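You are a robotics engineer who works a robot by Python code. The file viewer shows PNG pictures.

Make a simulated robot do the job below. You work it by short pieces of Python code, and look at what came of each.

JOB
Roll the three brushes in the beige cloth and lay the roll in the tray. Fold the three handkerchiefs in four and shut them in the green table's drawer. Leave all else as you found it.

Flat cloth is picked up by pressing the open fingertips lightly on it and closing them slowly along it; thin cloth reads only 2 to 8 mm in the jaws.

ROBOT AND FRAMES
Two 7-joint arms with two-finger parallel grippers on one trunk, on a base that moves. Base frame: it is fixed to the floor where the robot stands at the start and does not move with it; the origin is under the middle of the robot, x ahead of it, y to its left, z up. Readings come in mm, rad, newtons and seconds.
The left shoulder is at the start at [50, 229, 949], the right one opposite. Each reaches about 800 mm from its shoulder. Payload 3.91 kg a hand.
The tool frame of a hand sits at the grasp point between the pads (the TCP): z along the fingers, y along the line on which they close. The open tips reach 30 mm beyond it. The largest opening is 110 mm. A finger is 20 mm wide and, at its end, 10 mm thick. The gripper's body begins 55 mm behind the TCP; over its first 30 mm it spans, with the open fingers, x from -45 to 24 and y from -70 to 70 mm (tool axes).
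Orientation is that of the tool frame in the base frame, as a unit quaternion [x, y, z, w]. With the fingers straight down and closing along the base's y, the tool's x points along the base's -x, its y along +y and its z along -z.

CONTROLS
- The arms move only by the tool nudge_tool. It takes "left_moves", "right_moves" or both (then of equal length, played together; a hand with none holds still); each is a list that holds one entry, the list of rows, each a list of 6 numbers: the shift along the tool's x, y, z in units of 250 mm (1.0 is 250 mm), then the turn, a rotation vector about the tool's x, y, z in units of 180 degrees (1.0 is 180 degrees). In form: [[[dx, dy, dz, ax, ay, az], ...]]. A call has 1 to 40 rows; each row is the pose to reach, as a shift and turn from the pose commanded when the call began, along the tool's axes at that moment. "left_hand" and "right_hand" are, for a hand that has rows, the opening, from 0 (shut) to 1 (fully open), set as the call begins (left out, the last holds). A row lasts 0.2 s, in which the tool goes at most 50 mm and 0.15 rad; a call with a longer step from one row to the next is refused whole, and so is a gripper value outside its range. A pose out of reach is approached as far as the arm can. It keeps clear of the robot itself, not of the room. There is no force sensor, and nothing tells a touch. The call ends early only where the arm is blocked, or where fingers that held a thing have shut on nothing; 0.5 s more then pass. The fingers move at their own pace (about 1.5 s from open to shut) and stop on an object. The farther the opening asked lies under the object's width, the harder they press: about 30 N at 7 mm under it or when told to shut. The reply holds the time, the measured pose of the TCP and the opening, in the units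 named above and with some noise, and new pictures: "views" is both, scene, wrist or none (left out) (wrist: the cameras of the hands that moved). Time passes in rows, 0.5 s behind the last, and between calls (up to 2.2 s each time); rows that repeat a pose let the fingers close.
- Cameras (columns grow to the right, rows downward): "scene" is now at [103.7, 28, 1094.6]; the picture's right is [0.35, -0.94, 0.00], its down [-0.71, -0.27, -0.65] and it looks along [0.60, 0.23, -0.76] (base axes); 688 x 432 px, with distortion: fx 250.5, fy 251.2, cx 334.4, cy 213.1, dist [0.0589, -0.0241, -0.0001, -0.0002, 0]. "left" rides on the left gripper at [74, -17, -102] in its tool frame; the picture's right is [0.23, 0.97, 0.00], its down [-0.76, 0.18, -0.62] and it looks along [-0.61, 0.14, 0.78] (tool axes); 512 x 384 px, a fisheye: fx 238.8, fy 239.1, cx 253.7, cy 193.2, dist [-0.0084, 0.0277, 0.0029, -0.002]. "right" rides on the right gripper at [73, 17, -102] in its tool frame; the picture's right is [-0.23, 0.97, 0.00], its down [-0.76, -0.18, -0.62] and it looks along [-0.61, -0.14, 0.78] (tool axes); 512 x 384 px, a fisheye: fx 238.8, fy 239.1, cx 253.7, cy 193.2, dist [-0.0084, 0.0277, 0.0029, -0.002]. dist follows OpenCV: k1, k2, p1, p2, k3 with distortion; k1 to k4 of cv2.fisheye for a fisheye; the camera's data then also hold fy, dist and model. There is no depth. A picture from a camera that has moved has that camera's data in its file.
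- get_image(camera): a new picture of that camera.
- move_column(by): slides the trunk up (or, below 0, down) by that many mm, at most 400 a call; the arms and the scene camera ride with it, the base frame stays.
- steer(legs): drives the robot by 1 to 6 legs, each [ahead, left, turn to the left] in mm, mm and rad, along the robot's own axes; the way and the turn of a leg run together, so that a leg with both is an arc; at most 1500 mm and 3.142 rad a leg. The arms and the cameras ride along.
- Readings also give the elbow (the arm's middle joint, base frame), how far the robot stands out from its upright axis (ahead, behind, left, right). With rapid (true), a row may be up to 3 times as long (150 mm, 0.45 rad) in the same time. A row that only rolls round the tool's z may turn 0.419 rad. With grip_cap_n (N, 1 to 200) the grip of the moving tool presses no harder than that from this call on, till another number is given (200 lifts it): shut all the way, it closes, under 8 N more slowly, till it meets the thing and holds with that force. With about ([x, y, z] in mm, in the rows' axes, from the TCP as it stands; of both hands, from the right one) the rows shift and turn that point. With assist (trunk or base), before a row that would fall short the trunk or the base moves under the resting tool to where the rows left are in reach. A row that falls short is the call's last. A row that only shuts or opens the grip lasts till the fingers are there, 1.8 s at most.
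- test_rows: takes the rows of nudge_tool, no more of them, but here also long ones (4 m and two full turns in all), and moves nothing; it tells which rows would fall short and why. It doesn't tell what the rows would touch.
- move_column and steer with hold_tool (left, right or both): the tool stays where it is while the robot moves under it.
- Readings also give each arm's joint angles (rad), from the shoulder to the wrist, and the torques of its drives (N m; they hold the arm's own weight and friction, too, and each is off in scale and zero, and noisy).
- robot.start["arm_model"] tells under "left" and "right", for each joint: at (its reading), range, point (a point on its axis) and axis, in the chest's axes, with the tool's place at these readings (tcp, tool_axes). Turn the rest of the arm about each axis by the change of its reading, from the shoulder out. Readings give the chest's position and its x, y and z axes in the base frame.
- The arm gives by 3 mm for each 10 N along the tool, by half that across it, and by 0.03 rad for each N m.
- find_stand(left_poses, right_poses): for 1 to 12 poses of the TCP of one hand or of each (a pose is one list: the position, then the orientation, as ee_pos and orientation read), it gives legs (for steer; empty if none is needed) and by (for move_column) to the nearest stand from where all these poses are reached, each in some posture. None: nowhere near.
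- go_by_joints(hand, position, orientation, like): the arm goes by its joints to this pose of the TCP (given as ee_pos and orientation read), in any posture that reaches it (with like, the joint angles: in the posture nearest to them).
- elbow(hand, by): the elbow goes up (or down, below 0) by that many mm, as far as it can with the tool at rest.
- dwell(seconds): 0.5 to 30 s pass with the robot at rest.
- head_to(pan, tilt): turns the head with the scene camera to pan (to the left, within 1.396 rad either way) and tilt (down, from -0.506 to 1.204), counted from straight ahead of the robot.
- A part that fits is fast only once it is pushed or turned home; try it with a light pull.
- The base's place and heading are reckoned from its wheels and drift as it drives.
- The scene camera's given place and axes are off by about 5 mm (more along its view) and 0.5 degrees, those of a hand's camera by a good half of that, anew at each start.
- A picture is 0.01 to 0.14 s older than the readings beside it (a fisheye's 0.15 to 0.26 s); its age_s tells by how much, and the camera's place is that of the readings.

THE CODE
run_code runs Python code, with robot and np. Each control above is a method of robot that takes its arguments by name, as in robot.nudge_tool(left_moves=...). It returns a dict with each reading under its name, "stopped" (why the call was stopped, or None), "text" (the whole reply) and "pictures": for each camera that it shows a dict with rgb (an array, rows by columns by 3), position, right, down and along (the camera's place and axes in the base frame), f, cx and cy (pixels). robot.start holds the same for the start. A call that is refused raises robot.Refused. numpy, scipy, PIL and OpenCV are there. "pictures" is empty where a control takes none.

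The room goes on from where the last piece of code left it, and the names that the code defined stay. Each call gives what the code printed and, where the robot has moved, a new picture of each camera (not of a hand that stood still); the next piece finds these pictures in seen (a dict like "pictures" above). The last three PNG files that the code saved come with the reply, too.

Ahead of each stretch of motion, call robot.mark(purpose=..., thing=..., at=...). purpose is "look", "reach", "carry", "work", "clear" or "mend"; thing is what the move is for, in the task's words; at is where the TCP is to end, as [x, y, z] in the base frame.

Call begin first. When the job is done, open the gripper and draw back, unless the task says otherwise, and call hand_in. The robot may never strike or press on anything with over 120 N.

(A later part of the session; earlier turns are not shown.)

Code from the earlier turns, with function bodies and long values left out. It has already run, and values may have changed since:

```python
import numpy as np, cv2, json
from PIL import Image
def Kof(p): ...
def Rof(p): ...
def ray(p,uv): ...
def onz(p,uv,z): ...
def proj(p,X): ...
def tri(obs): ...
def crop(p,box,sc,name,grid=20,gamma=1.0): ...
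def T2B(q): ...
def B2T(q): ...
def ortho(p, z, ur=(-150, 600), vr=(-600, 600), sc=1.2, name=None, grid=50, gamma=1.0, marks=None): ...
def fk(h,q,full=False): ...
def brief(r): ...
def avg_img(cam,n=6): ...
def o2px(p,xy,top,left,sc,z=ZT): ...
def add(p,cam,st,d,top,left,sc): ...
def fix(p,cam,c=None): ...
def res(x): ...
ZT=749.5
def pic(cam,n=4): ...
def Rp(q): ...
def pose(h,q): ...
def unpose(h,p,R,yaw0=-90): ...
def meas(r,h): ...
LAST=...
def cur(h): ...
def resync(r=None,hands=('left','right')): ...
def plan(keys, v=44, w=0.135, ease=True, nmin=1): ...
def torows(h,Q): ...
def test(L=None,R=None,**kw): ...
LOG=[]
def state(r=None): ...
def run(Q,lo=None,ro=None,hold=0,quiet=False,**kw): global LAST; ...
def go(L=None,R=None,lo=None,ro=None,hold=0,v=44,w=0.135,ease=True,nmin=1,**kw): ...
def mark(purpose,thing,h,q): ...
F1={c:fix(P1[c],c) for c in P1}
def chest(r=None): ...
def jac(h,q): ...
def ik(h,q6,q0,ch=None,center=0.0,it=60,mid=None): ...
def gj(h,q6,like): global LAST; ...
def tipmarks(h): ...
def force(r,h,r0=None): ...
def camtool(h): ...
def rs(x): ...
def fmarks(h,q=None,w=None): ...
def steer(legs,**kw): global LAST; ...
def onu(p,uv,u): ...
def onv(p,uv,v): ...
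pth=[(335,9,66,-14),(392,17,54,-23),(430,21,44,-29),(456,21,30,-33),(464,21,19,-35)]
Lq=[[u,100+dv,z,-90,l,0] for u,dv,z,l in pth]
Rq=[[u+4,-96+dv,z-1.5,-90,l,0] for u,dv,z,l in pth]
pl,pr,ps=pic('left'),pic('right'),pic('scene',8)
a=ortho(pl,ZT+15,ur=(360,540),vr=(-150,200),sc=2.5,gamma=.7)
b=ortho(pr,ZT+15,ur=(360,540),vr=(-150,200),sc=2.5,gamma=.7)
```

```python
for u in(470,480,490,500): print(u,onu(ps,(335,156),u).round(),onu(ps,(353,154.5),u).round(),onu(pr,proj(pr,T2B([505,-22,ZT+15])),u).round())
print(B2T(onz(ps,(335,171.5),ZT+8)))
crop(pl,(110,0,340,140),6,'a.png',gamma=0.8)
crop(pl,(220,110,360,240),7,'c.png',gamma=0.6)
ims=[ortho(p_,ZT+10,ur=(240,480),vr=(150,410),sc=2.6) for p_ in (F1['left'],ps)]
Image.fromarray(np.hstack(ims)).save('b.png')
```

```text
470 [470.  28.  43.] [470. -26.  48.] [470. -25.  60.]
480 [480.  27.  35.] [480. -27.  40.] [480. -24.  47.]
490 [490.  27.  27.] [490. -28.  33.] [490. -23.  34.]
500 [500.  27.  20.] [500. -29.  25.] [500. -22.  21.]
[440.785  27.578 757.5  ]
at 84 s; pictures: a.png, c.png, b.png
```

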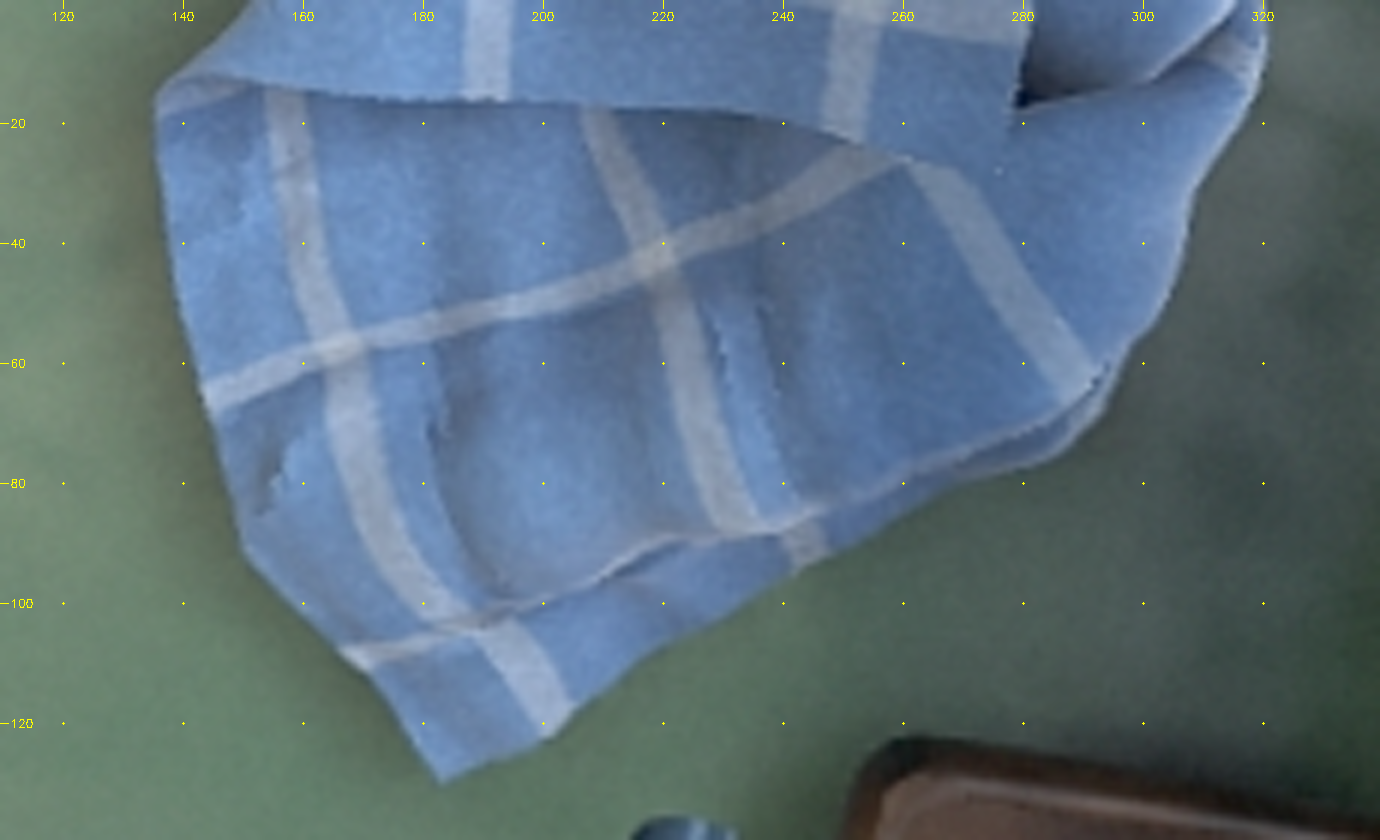

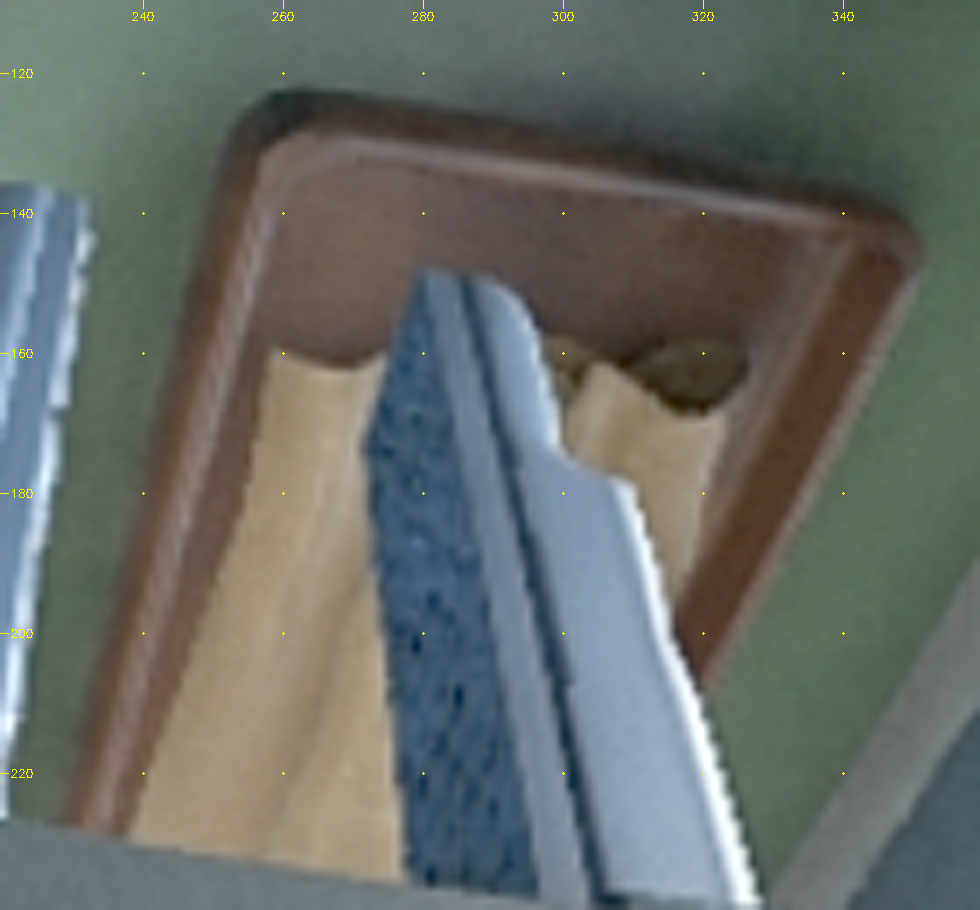

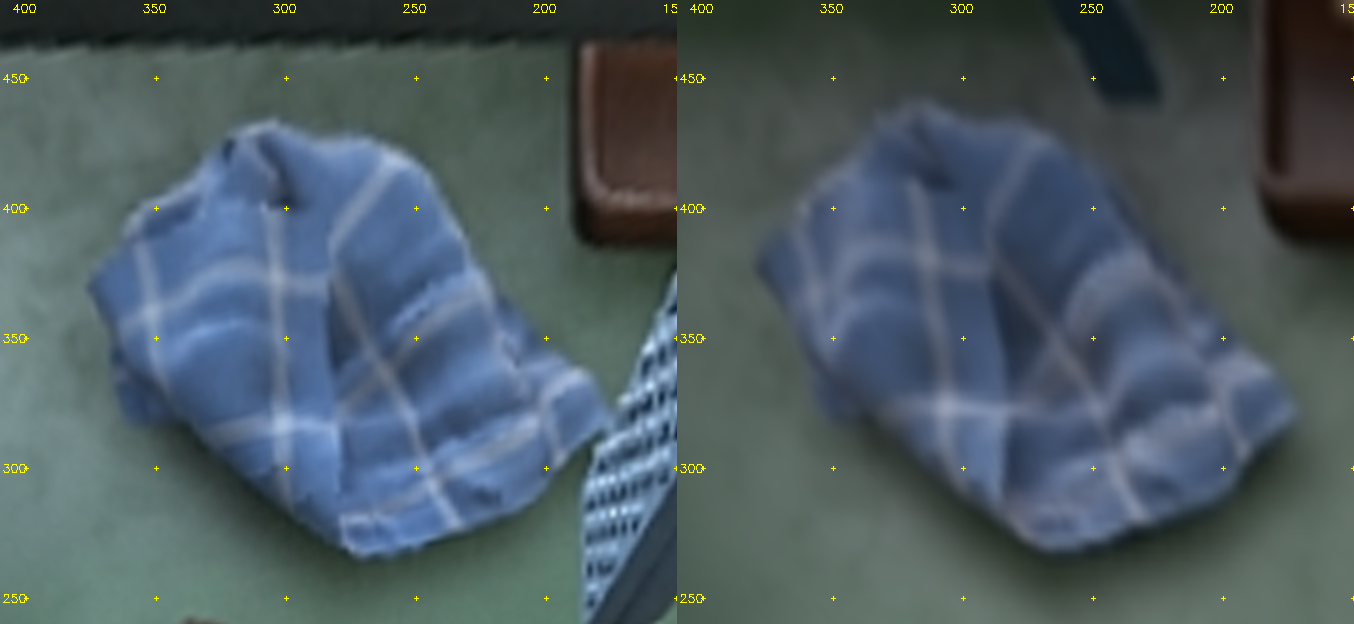

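```python
mark('reach','the roll and the blue handkerchief','right',[350,40,105,-90,-15,0])
r=steer([[0,145,0]])
pl,pr,ps=pic('left'),pic('right'),pic('scene',6)
a=ortho(pl,ZT+15,ur=(240,480),vr=(150,420),sc=3); b=ortho(pr,ZT+28,ur=(340,580),vr=(-140,130),sc=3,gamma=.7)
Image.fromarray(np.hstack([a,b])).save('a.png')
test(R=[[450,27,75,-90,-32,0],[497,27,48,-90,-38,0],[498,27,31,-90,-38,0],[430,27,31,-90,-38,0]])
```

```text
L [359.5 332.6 104.5 -90.2 -15.1  -0.3] err [0. 0. 0.] open 28.4 q [ 1.32  0.46 -1.33  1.3   1.13 -1.45 -0.77]
R [349.5  32.4 104.2 -90.1 -14.9  -0.1] err [0. 0. 0.] open 30.4 q [ 1.52  0.51 -1.65  1.36 -1.79  1.29 -0.68]
t 85.7 stopped None chest z 1116.5
[-248.525  182.758 1116.5  ] [144.5, 198.0, 0.381] [640.0, 300.0, 420.0, 430.0]
8 rows: every row is in reach
at 86 s; pictures: scene, right, left, a.png
```

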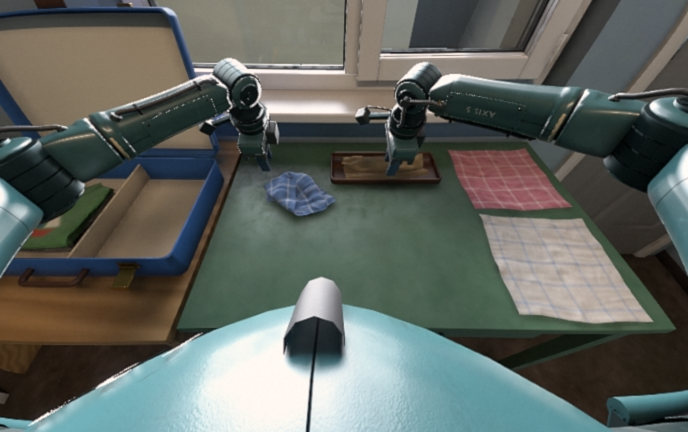

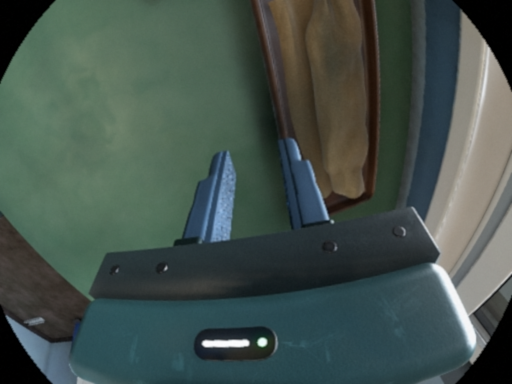

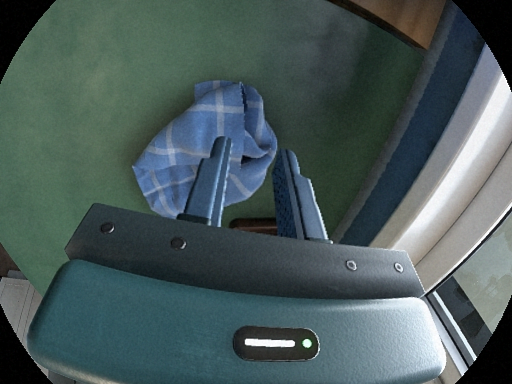

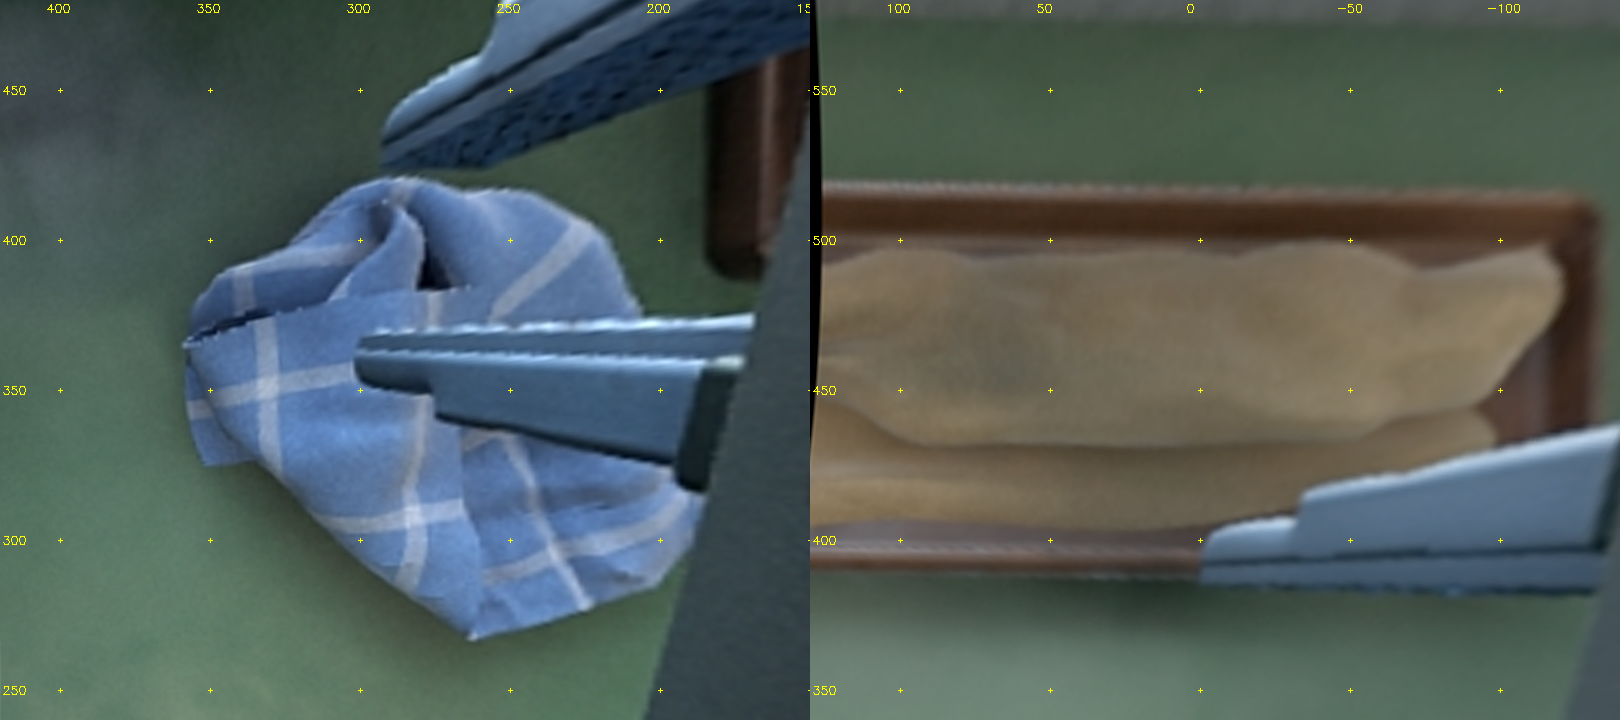

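```python
mark('reach','the roll','right',[492,27,31,-90,-38,0])
go(R=[[440,28,80,-90,-30,0],[486,27,52,-90,-37,0],[492,27,31,-90,-38,0]],ro=0,v=30)
print(force(LAST,'right',LOG[-2]))
pr=pic('right'); crop(pr,(130,0,400,240),4,'a.png',gamma=0.7)
```

```text
L [359.6 332.7 104.6 -90.2 -15.1  -0.3] err [0.  0.1 0.1] open 28.4 q [ 1.32  0.46 -1.33  1.3   1.13 -1.45 -0.77]
R [491.4  26.2  31.  -90.  -38.    0.1] err [-0.6 -0.8 -0. ] open 0.0 q [ 1.33  0.24 -1.68  0.76 -2.09  0.75 -0.78]
t 88.1 stopped None chest z 1116.5
[-0.343  0.296 -0.703]
at 88 s; pictures: scene, right, a.png
```

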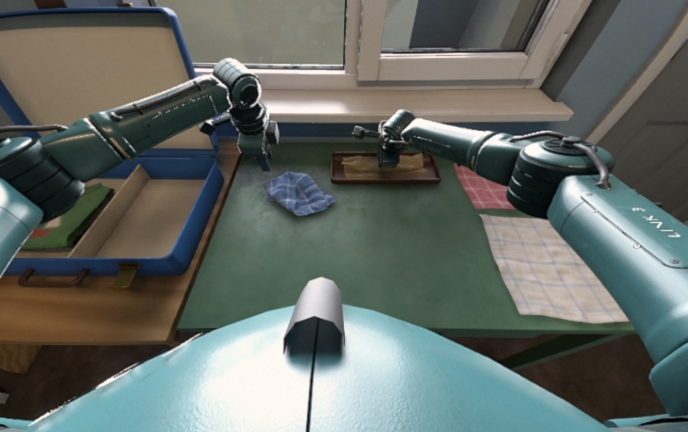

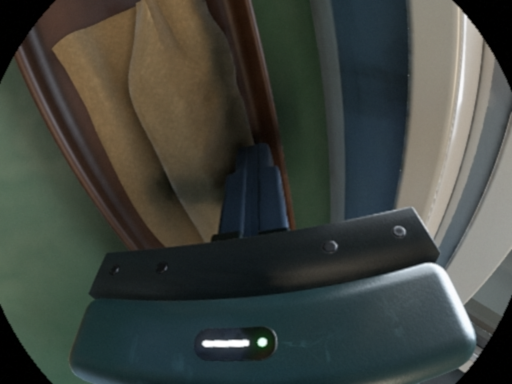

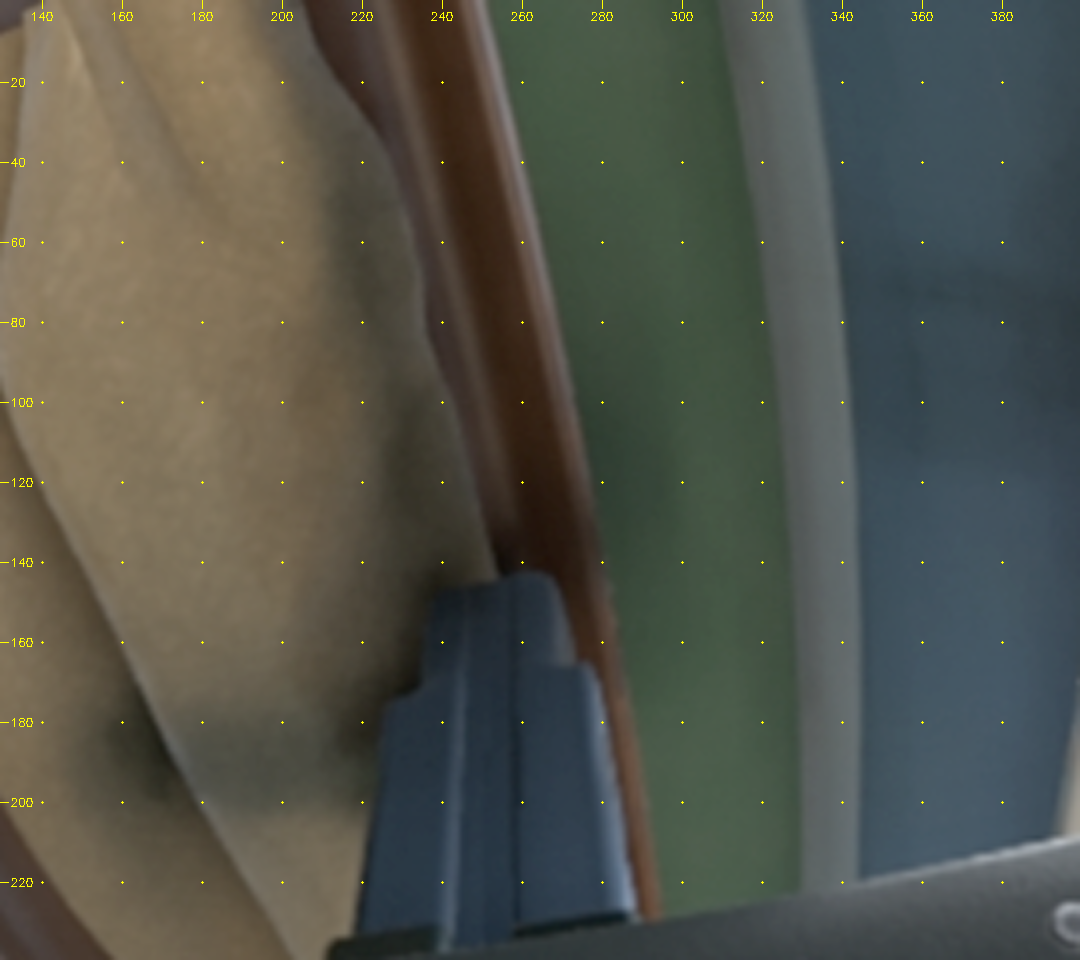

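```python
rA=LAST
mark('work','rolling the roll onto its tail','right',[432,27,29,-90,-38,0])
go(R=[[487,27,28.5,-90,-38,0],[460,27,28.5,-90,-38,0],[436,27,28.5,-90,-38,0]],v=10)
print(force(LAST,'right',rA))
pr,ps=pic('right'),pic('scene'); ortho(pr,ZT+22,ur=(340,580),vr=(-140,160),sc=3,gamma=.7,name='a.png');
```

```text
L [359.5 332.8 104.7 -90.2 -15.1  -0.3] err [-0.   0.2  0.2] open 28.4 q [ 1.32  0.46 -1.33  1.3   1.13 -1.45 -0.77]
R [436.2  26.2  30.4 -90.  -38.3   0. ] err [ 0.2 -0.8  1.9] open 0.0 q [ 1.34  0.44 -1.73  1.18 -2.29  0.85 -0.48]
t 90.0 stopped None chest z 1116.5
[2.647 0.084 0.513]
at 90 s; pictures: scene, right, a.png
```

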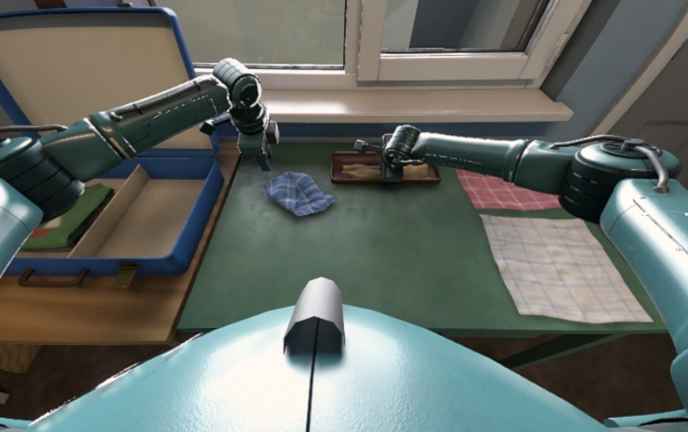

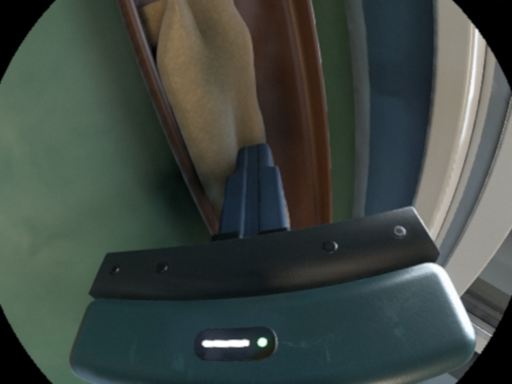

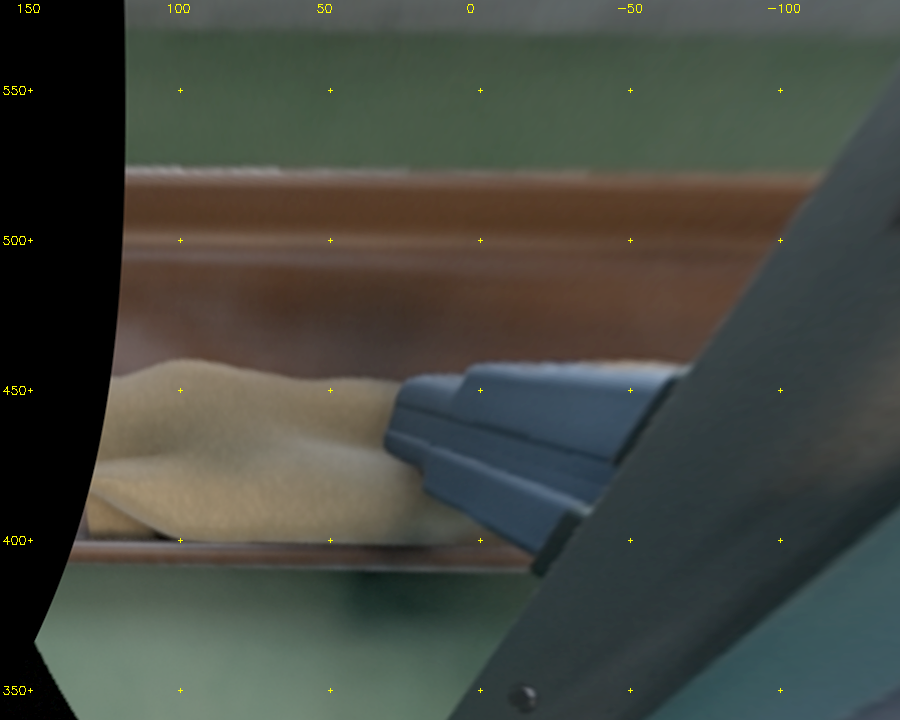

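```python
mark('clear','the roll, on to the blue handkerchief','right',[325,185,55,-90,-5,0])
go(R=[[430,30,62,-90,-36,0],[380,110,80,-90,-20,0],[328,172,55,-90,-5,0]],ro=36)
pl,pr,ps=pic('left'),pic('right'),pic('scene',8)
crop(pl,(120,60,300,240),6,'a.png',grid=10); crop(pr,(120,0,420,220),4,'b.png'); crop(ps,(320,140,450,195),10,'c.png',gamma=.7)
```

```text
L [359.6 332.7 104.7 -90.2 -15.1  -0.3] err [0.  0.1 0.2] open 28.4 q [ 1.32  0.46 -1.33  1.3   1.13 -1.45 -0.77]
R [327.4 171.5  55.4 -90.1  -4.8  -0.1] err [-0.6 -0.5  0.4] open 36.0 q [ 1.41  0.07 -1.61  0.96 -1.74  1.39 -0.66]
t 91.9 stopped None chest z 1116.5
at 92 s; pictures: scene, right, a.png, b.png, c.png
```

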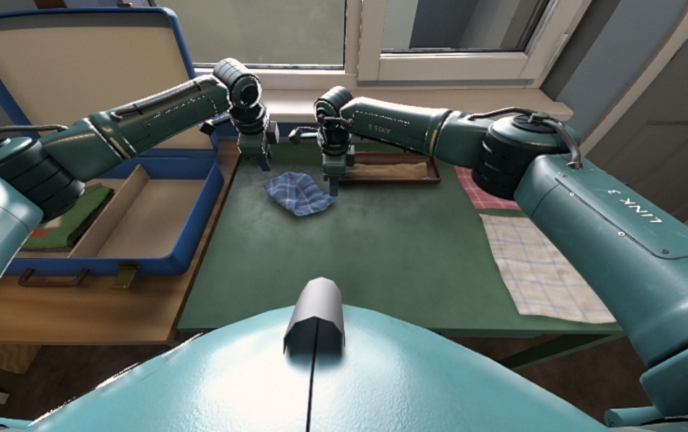

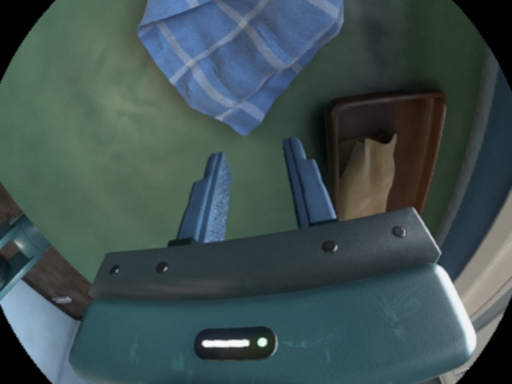

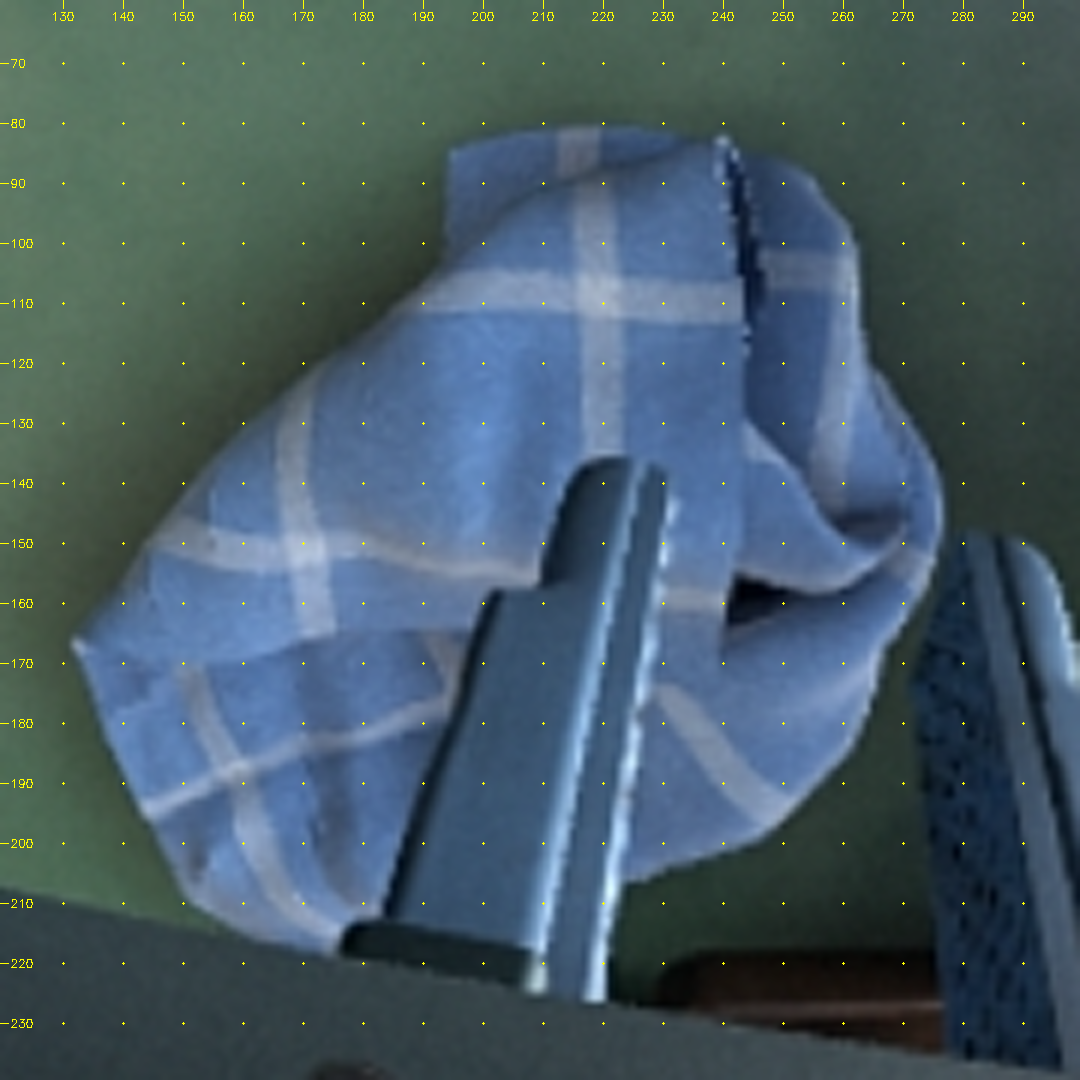

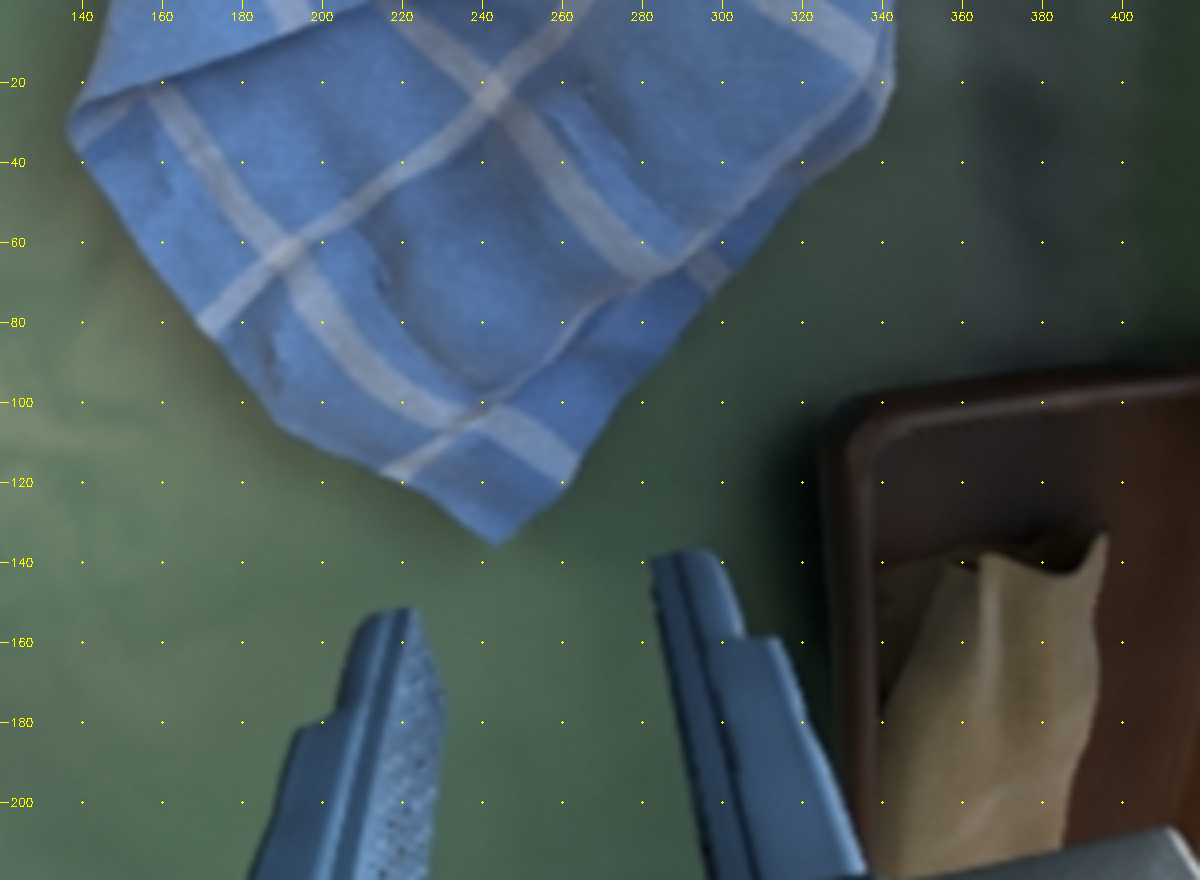

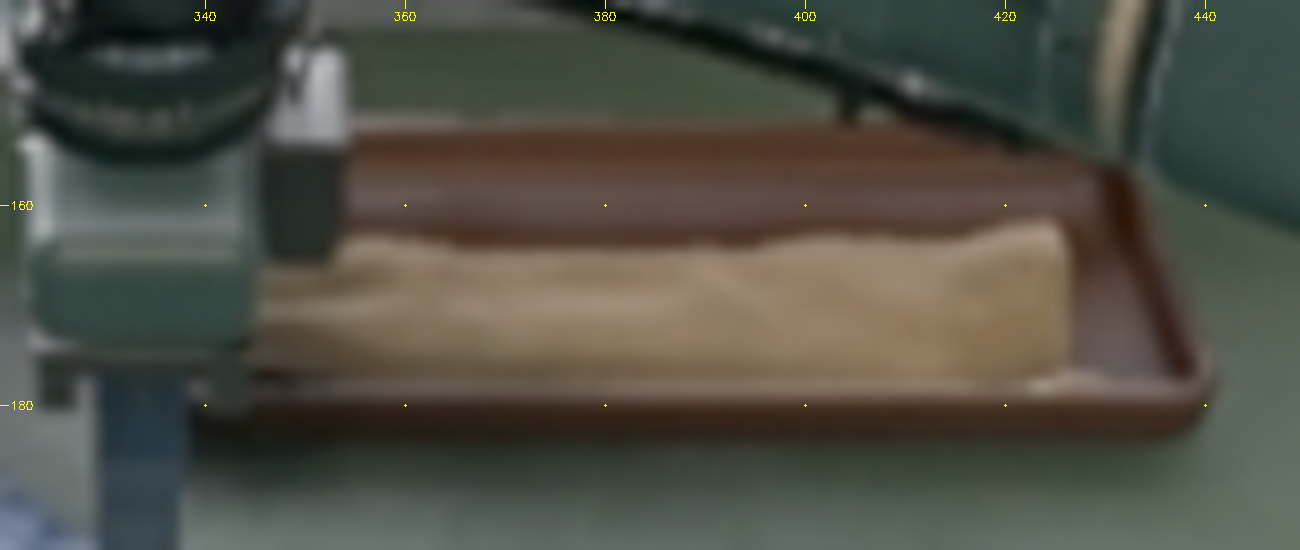

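```python
plA,prA,psA=pl,pr,ps
mark('reach','top corner of the blue handkerchief','left',[362,290,60,-180,-15,0])
go(L=[[360,315,90,-135,-15,0],[362,290,62,-180,-15,0]],R=[[320,110,58,-70,-3,0],[315,95,58,-57,0,0]],lo=27)
pl,pr,ps=pic('left'),pic('right'),pic('scene',8)
crop(pl,(110,20,400,240),5,'a.png',grid=10)
ims=[ortho(p_,ZT+20,ur=(250,450),vr=(160,380),sc=3,grid=10,marks=fmarks('left')) for p_ in (plA,pl)]
Image.fromarray(np.hstack(ims)).save('b.png')
```

```text
L [ 361.7  289.6   62.2 -180.   -15.1   -0.1] err [-0.3 -0.4  0.2] open 28.4 q [ 1.35  0.35 -1.51  1.2   1.18 -1.31 -2.26]
R [314.8  93.9  58.5 -57.1  -0.2  -0.1] err [-0.2 -1.1  0.5] open 36.0 q [ 1.43  0.29 -1.61  1.12 -1.66  1.43 -1.3 ]
t 95.1 stopped None chest z 1116.6
at 95 s; pictures: scene, right, left, a.png, b.png
```

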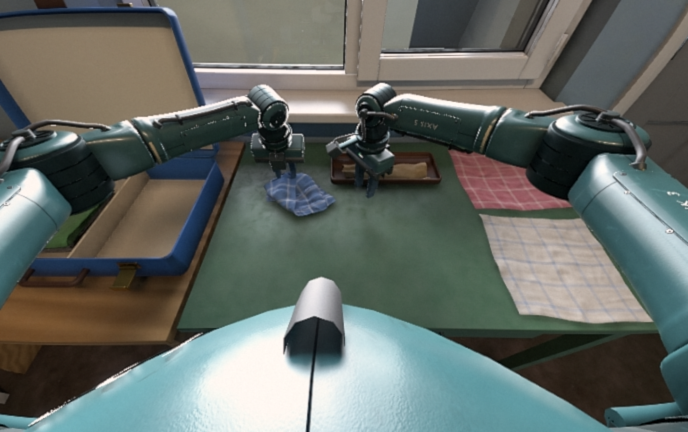

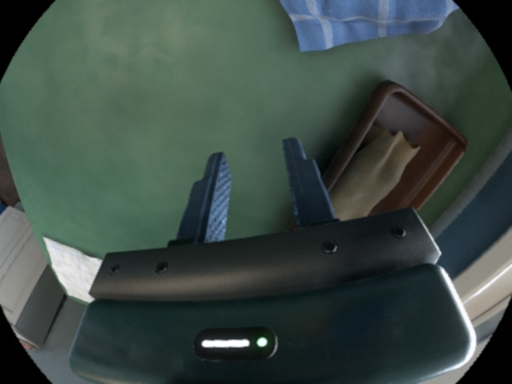

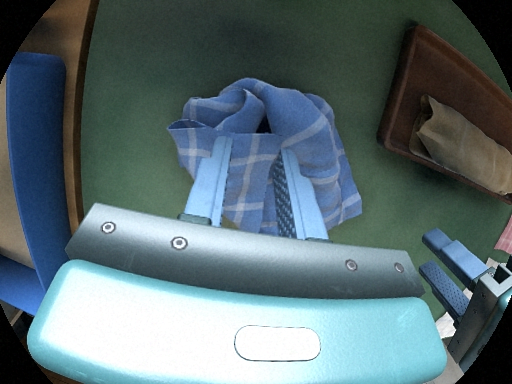

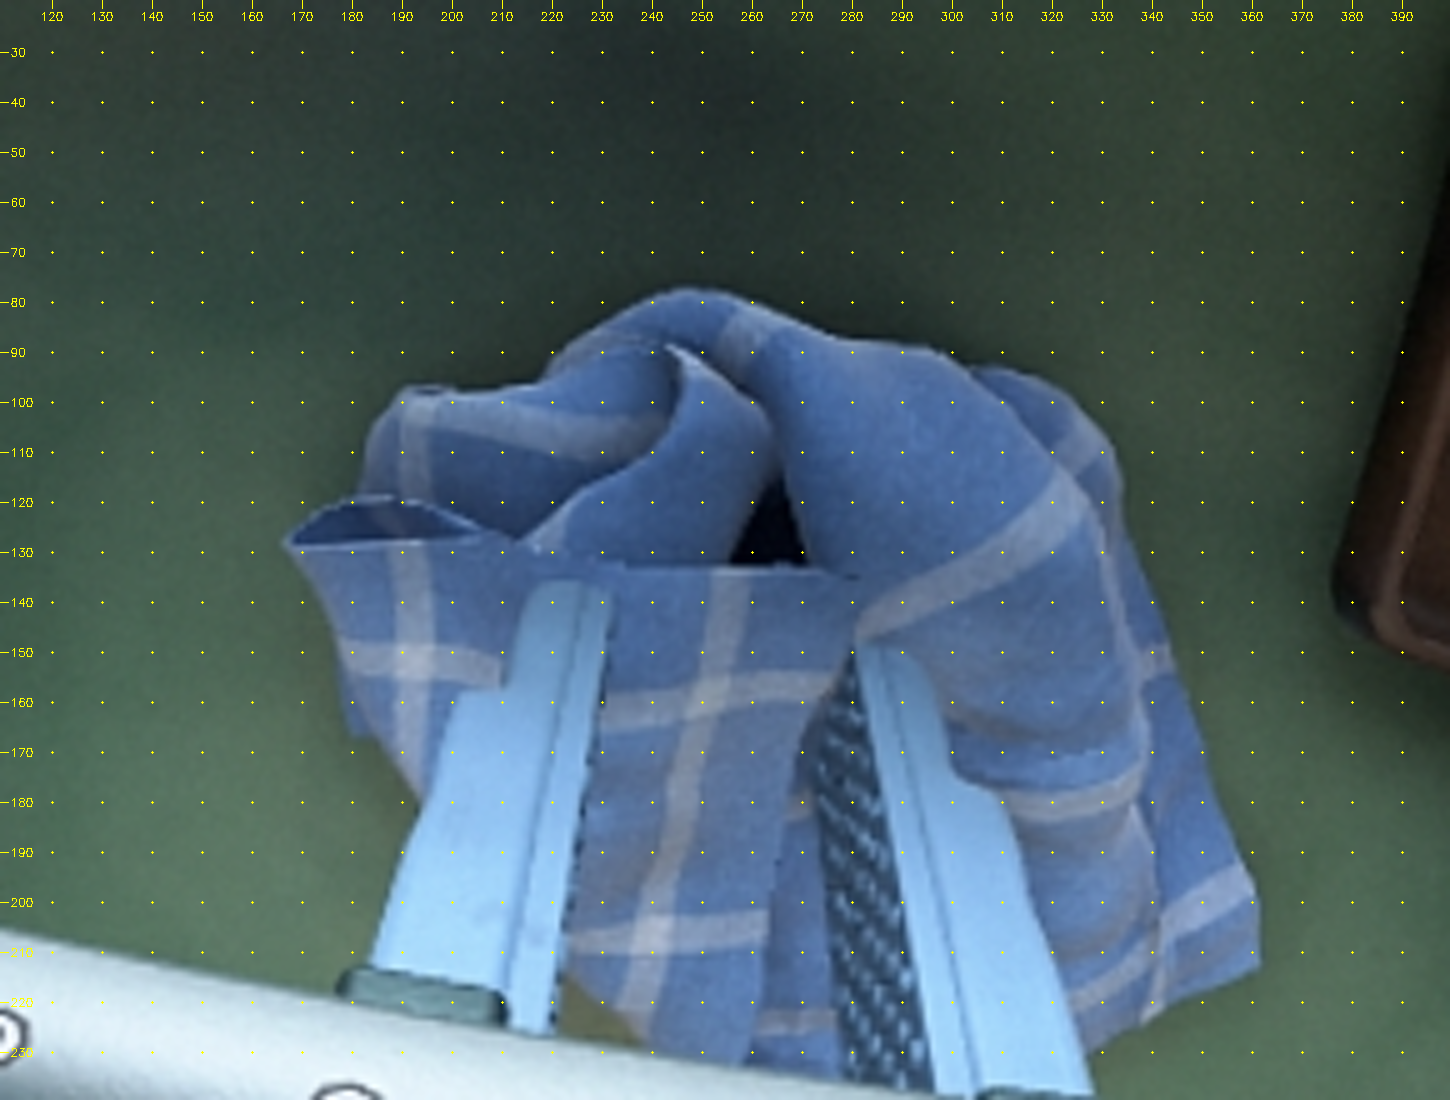

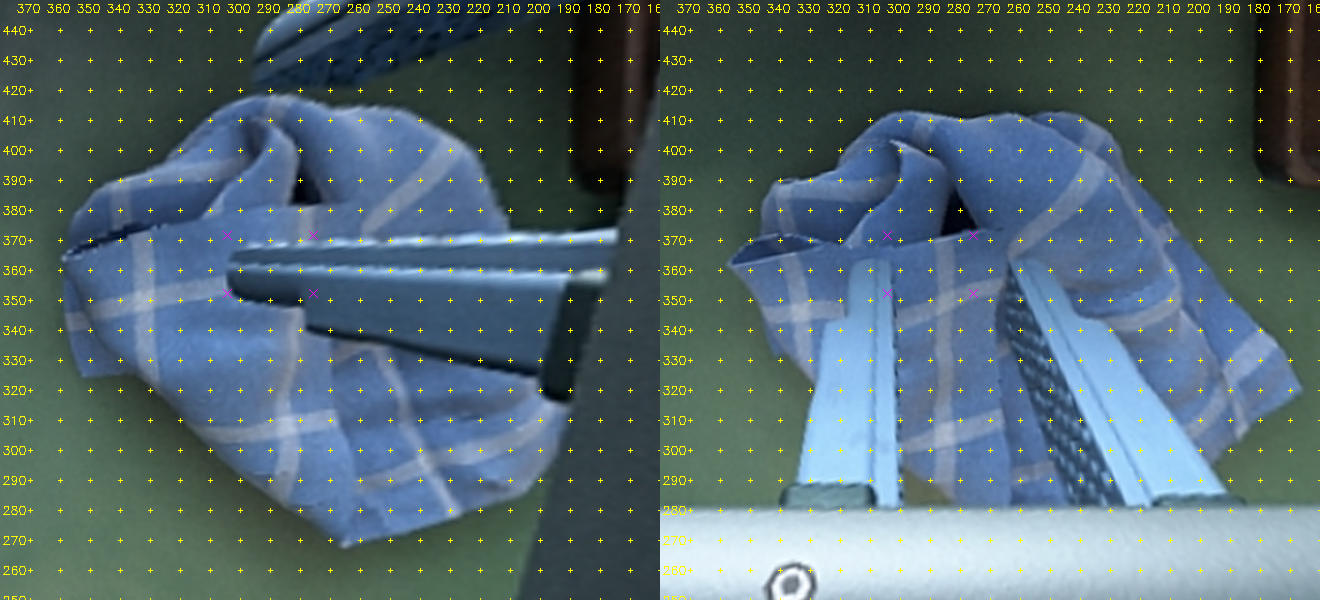

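```python
def T3(obs):
    X,e=tri(obs); q=B2T(X); q[2]-=ZT; return q.round(1),e
for nm,a,b in[('stripe x far edge',(240.5,159.5),(257,133)),('cross near',(171,152),(238,207)),('cross left',(219.5,108),(193,153)),('edge x stripe',(173,165),(263,204)),('fold',(240,83),(166,128.5)),('lower stripe',(250,195),(323,117)),('C',(194.5,84.5),(180,167))]:
    print(nm,T3([(plA,a),(pl,b)]))
```

```text
stripe x far edge (array([374.6, 287.8,  37.1]), [1.2, 1.2])
cross near (array([308.5, 287.9,  27.4]), [0.3, 0.3])
cross left (array([347.9, 333.1,  24.5]), [1.8, 1.8])
edge x stripe (array([310.7, 265.8,  17. ]), [0.7, 0.7])
fold (array([362.8, 358.3,  21.3]), [1.2, 1.2])
lower stripe (array([397. , 240.8,  33.6]), [0.1, 0.1])
C (array([325. , 346.7,  -0.4]), [1.3, 1.3])
at 95 s; pictures: none, as the robot has not moved
```

```python
rA=LAST
mark('reach','top corner of the blue handkerchief','left',[354,291,3,-180,-15,0])
go(L=[[356,291,35,-180,-15,0],[354,291,4,-180,-15,0]],v=14)
print(force(LAST,'left',rA))
pl=pic('left'); crop(pl,(130,30,400,240),5,'a.png',grid=10)
```

```text
L [ 354.   290.9    6.8 -179.8  -15.2    0. ] err [ 0.  -0.1  2.8] open 25.4 q [ 1.27  0.34 -1.56  1.17  1.14 -1.21 -2.24]
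R [314.7  94.   58.7 -57.2  -0.2  -0.1] err [-0.3 -1.   0.7] open 36.0 q [ 1.43  0.29 -1.61  1.12 -1.66  1.43 -1.3 ]
t 96.8 stopped None chest z 1116.1
[0.93  0.884 4.651]
at 97 s; pictures: scene, left, a.png
```

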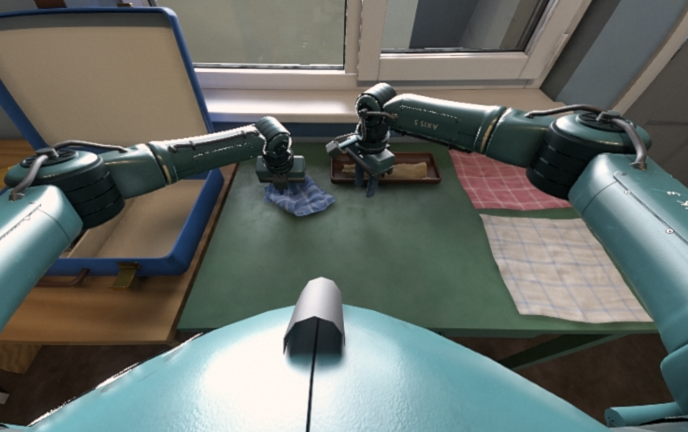

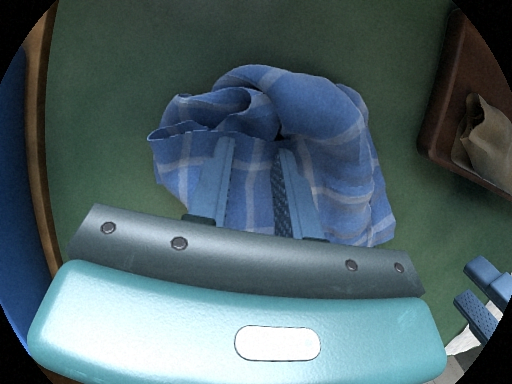

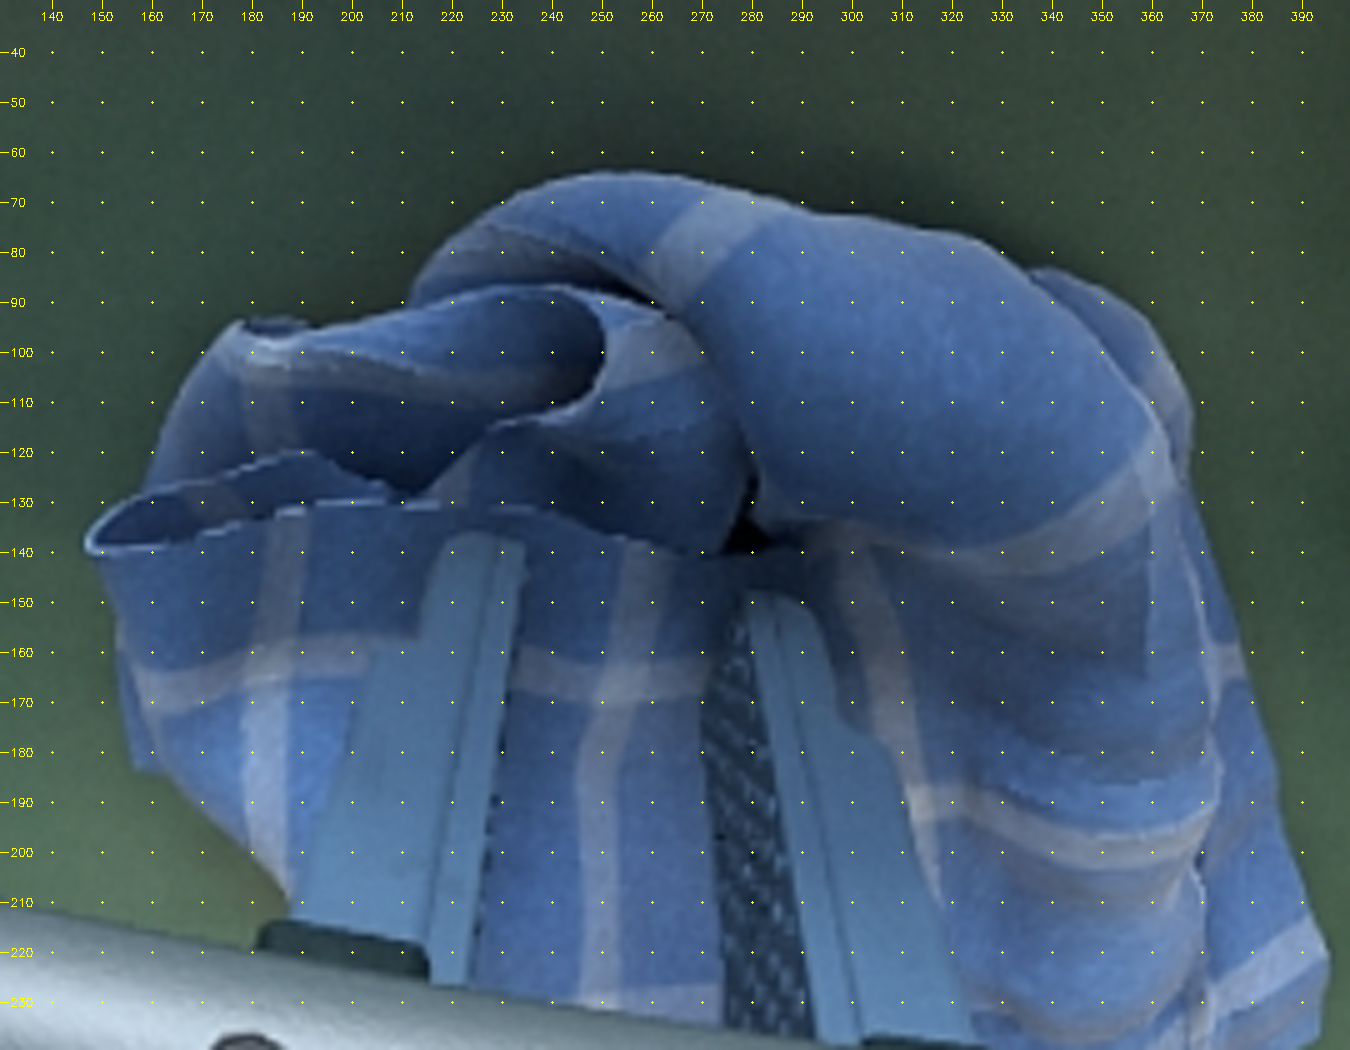

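```python
mark('work','top corner of the blue handkerchief','left',[340,310,60,-165,-12,0])
go(L=[[354,291,5,-180,-15,0]],lo=0,ease=False,nmin=2,hold=3,grip_cap_n=12)
go(L=[[352,294,30,-180,-15,0],[338,312,65,-168,-13,0]],v=20)
pl,ps=pic('left'),pic('scene'); crop(pl,(100,30,420,240),4,'a.png',grid=20); crop(ps,(240,130,370,230),9,'b.png')
```

```text
L [ 354.5  290.6    6.8 -180.   -15.     0. ] err [ 0.5 -0.4  1.8] open 4.3 q [ 1.27  0.34 -1.56  1.16  1.14 -1.21 -2.24]
R [314.6  93.9  58.6 -57.2  -0.2  -0.1] err [-0.4 -1.1  0.6] open 36.0 q [ 1.43  0.29 -1.61  1.12 -1.66  1.43 -1.3 ]
t 99.2 stopped None chest z 1116.0
L [ 338.1  310.2   64.5 -168.1  -12.8    0. ] err [ 0.1 -1.8 -0.5] open 4.3 q [ 1.34  0.44 -1.49  1.32  1.2  -1.36 -2.04]
R [314.9  94.   58.4 -57.2  -0.2  -0.1] err [-0.1 -1.   0.4] open 36.0 q [ 1.43  0.29 -1.61  1.12 -1.66  1.43 -1.3 ]
t 101.3 stopped None chest z 1116.0
at 102 s; pictures: scene, left, a.png, b.png
```

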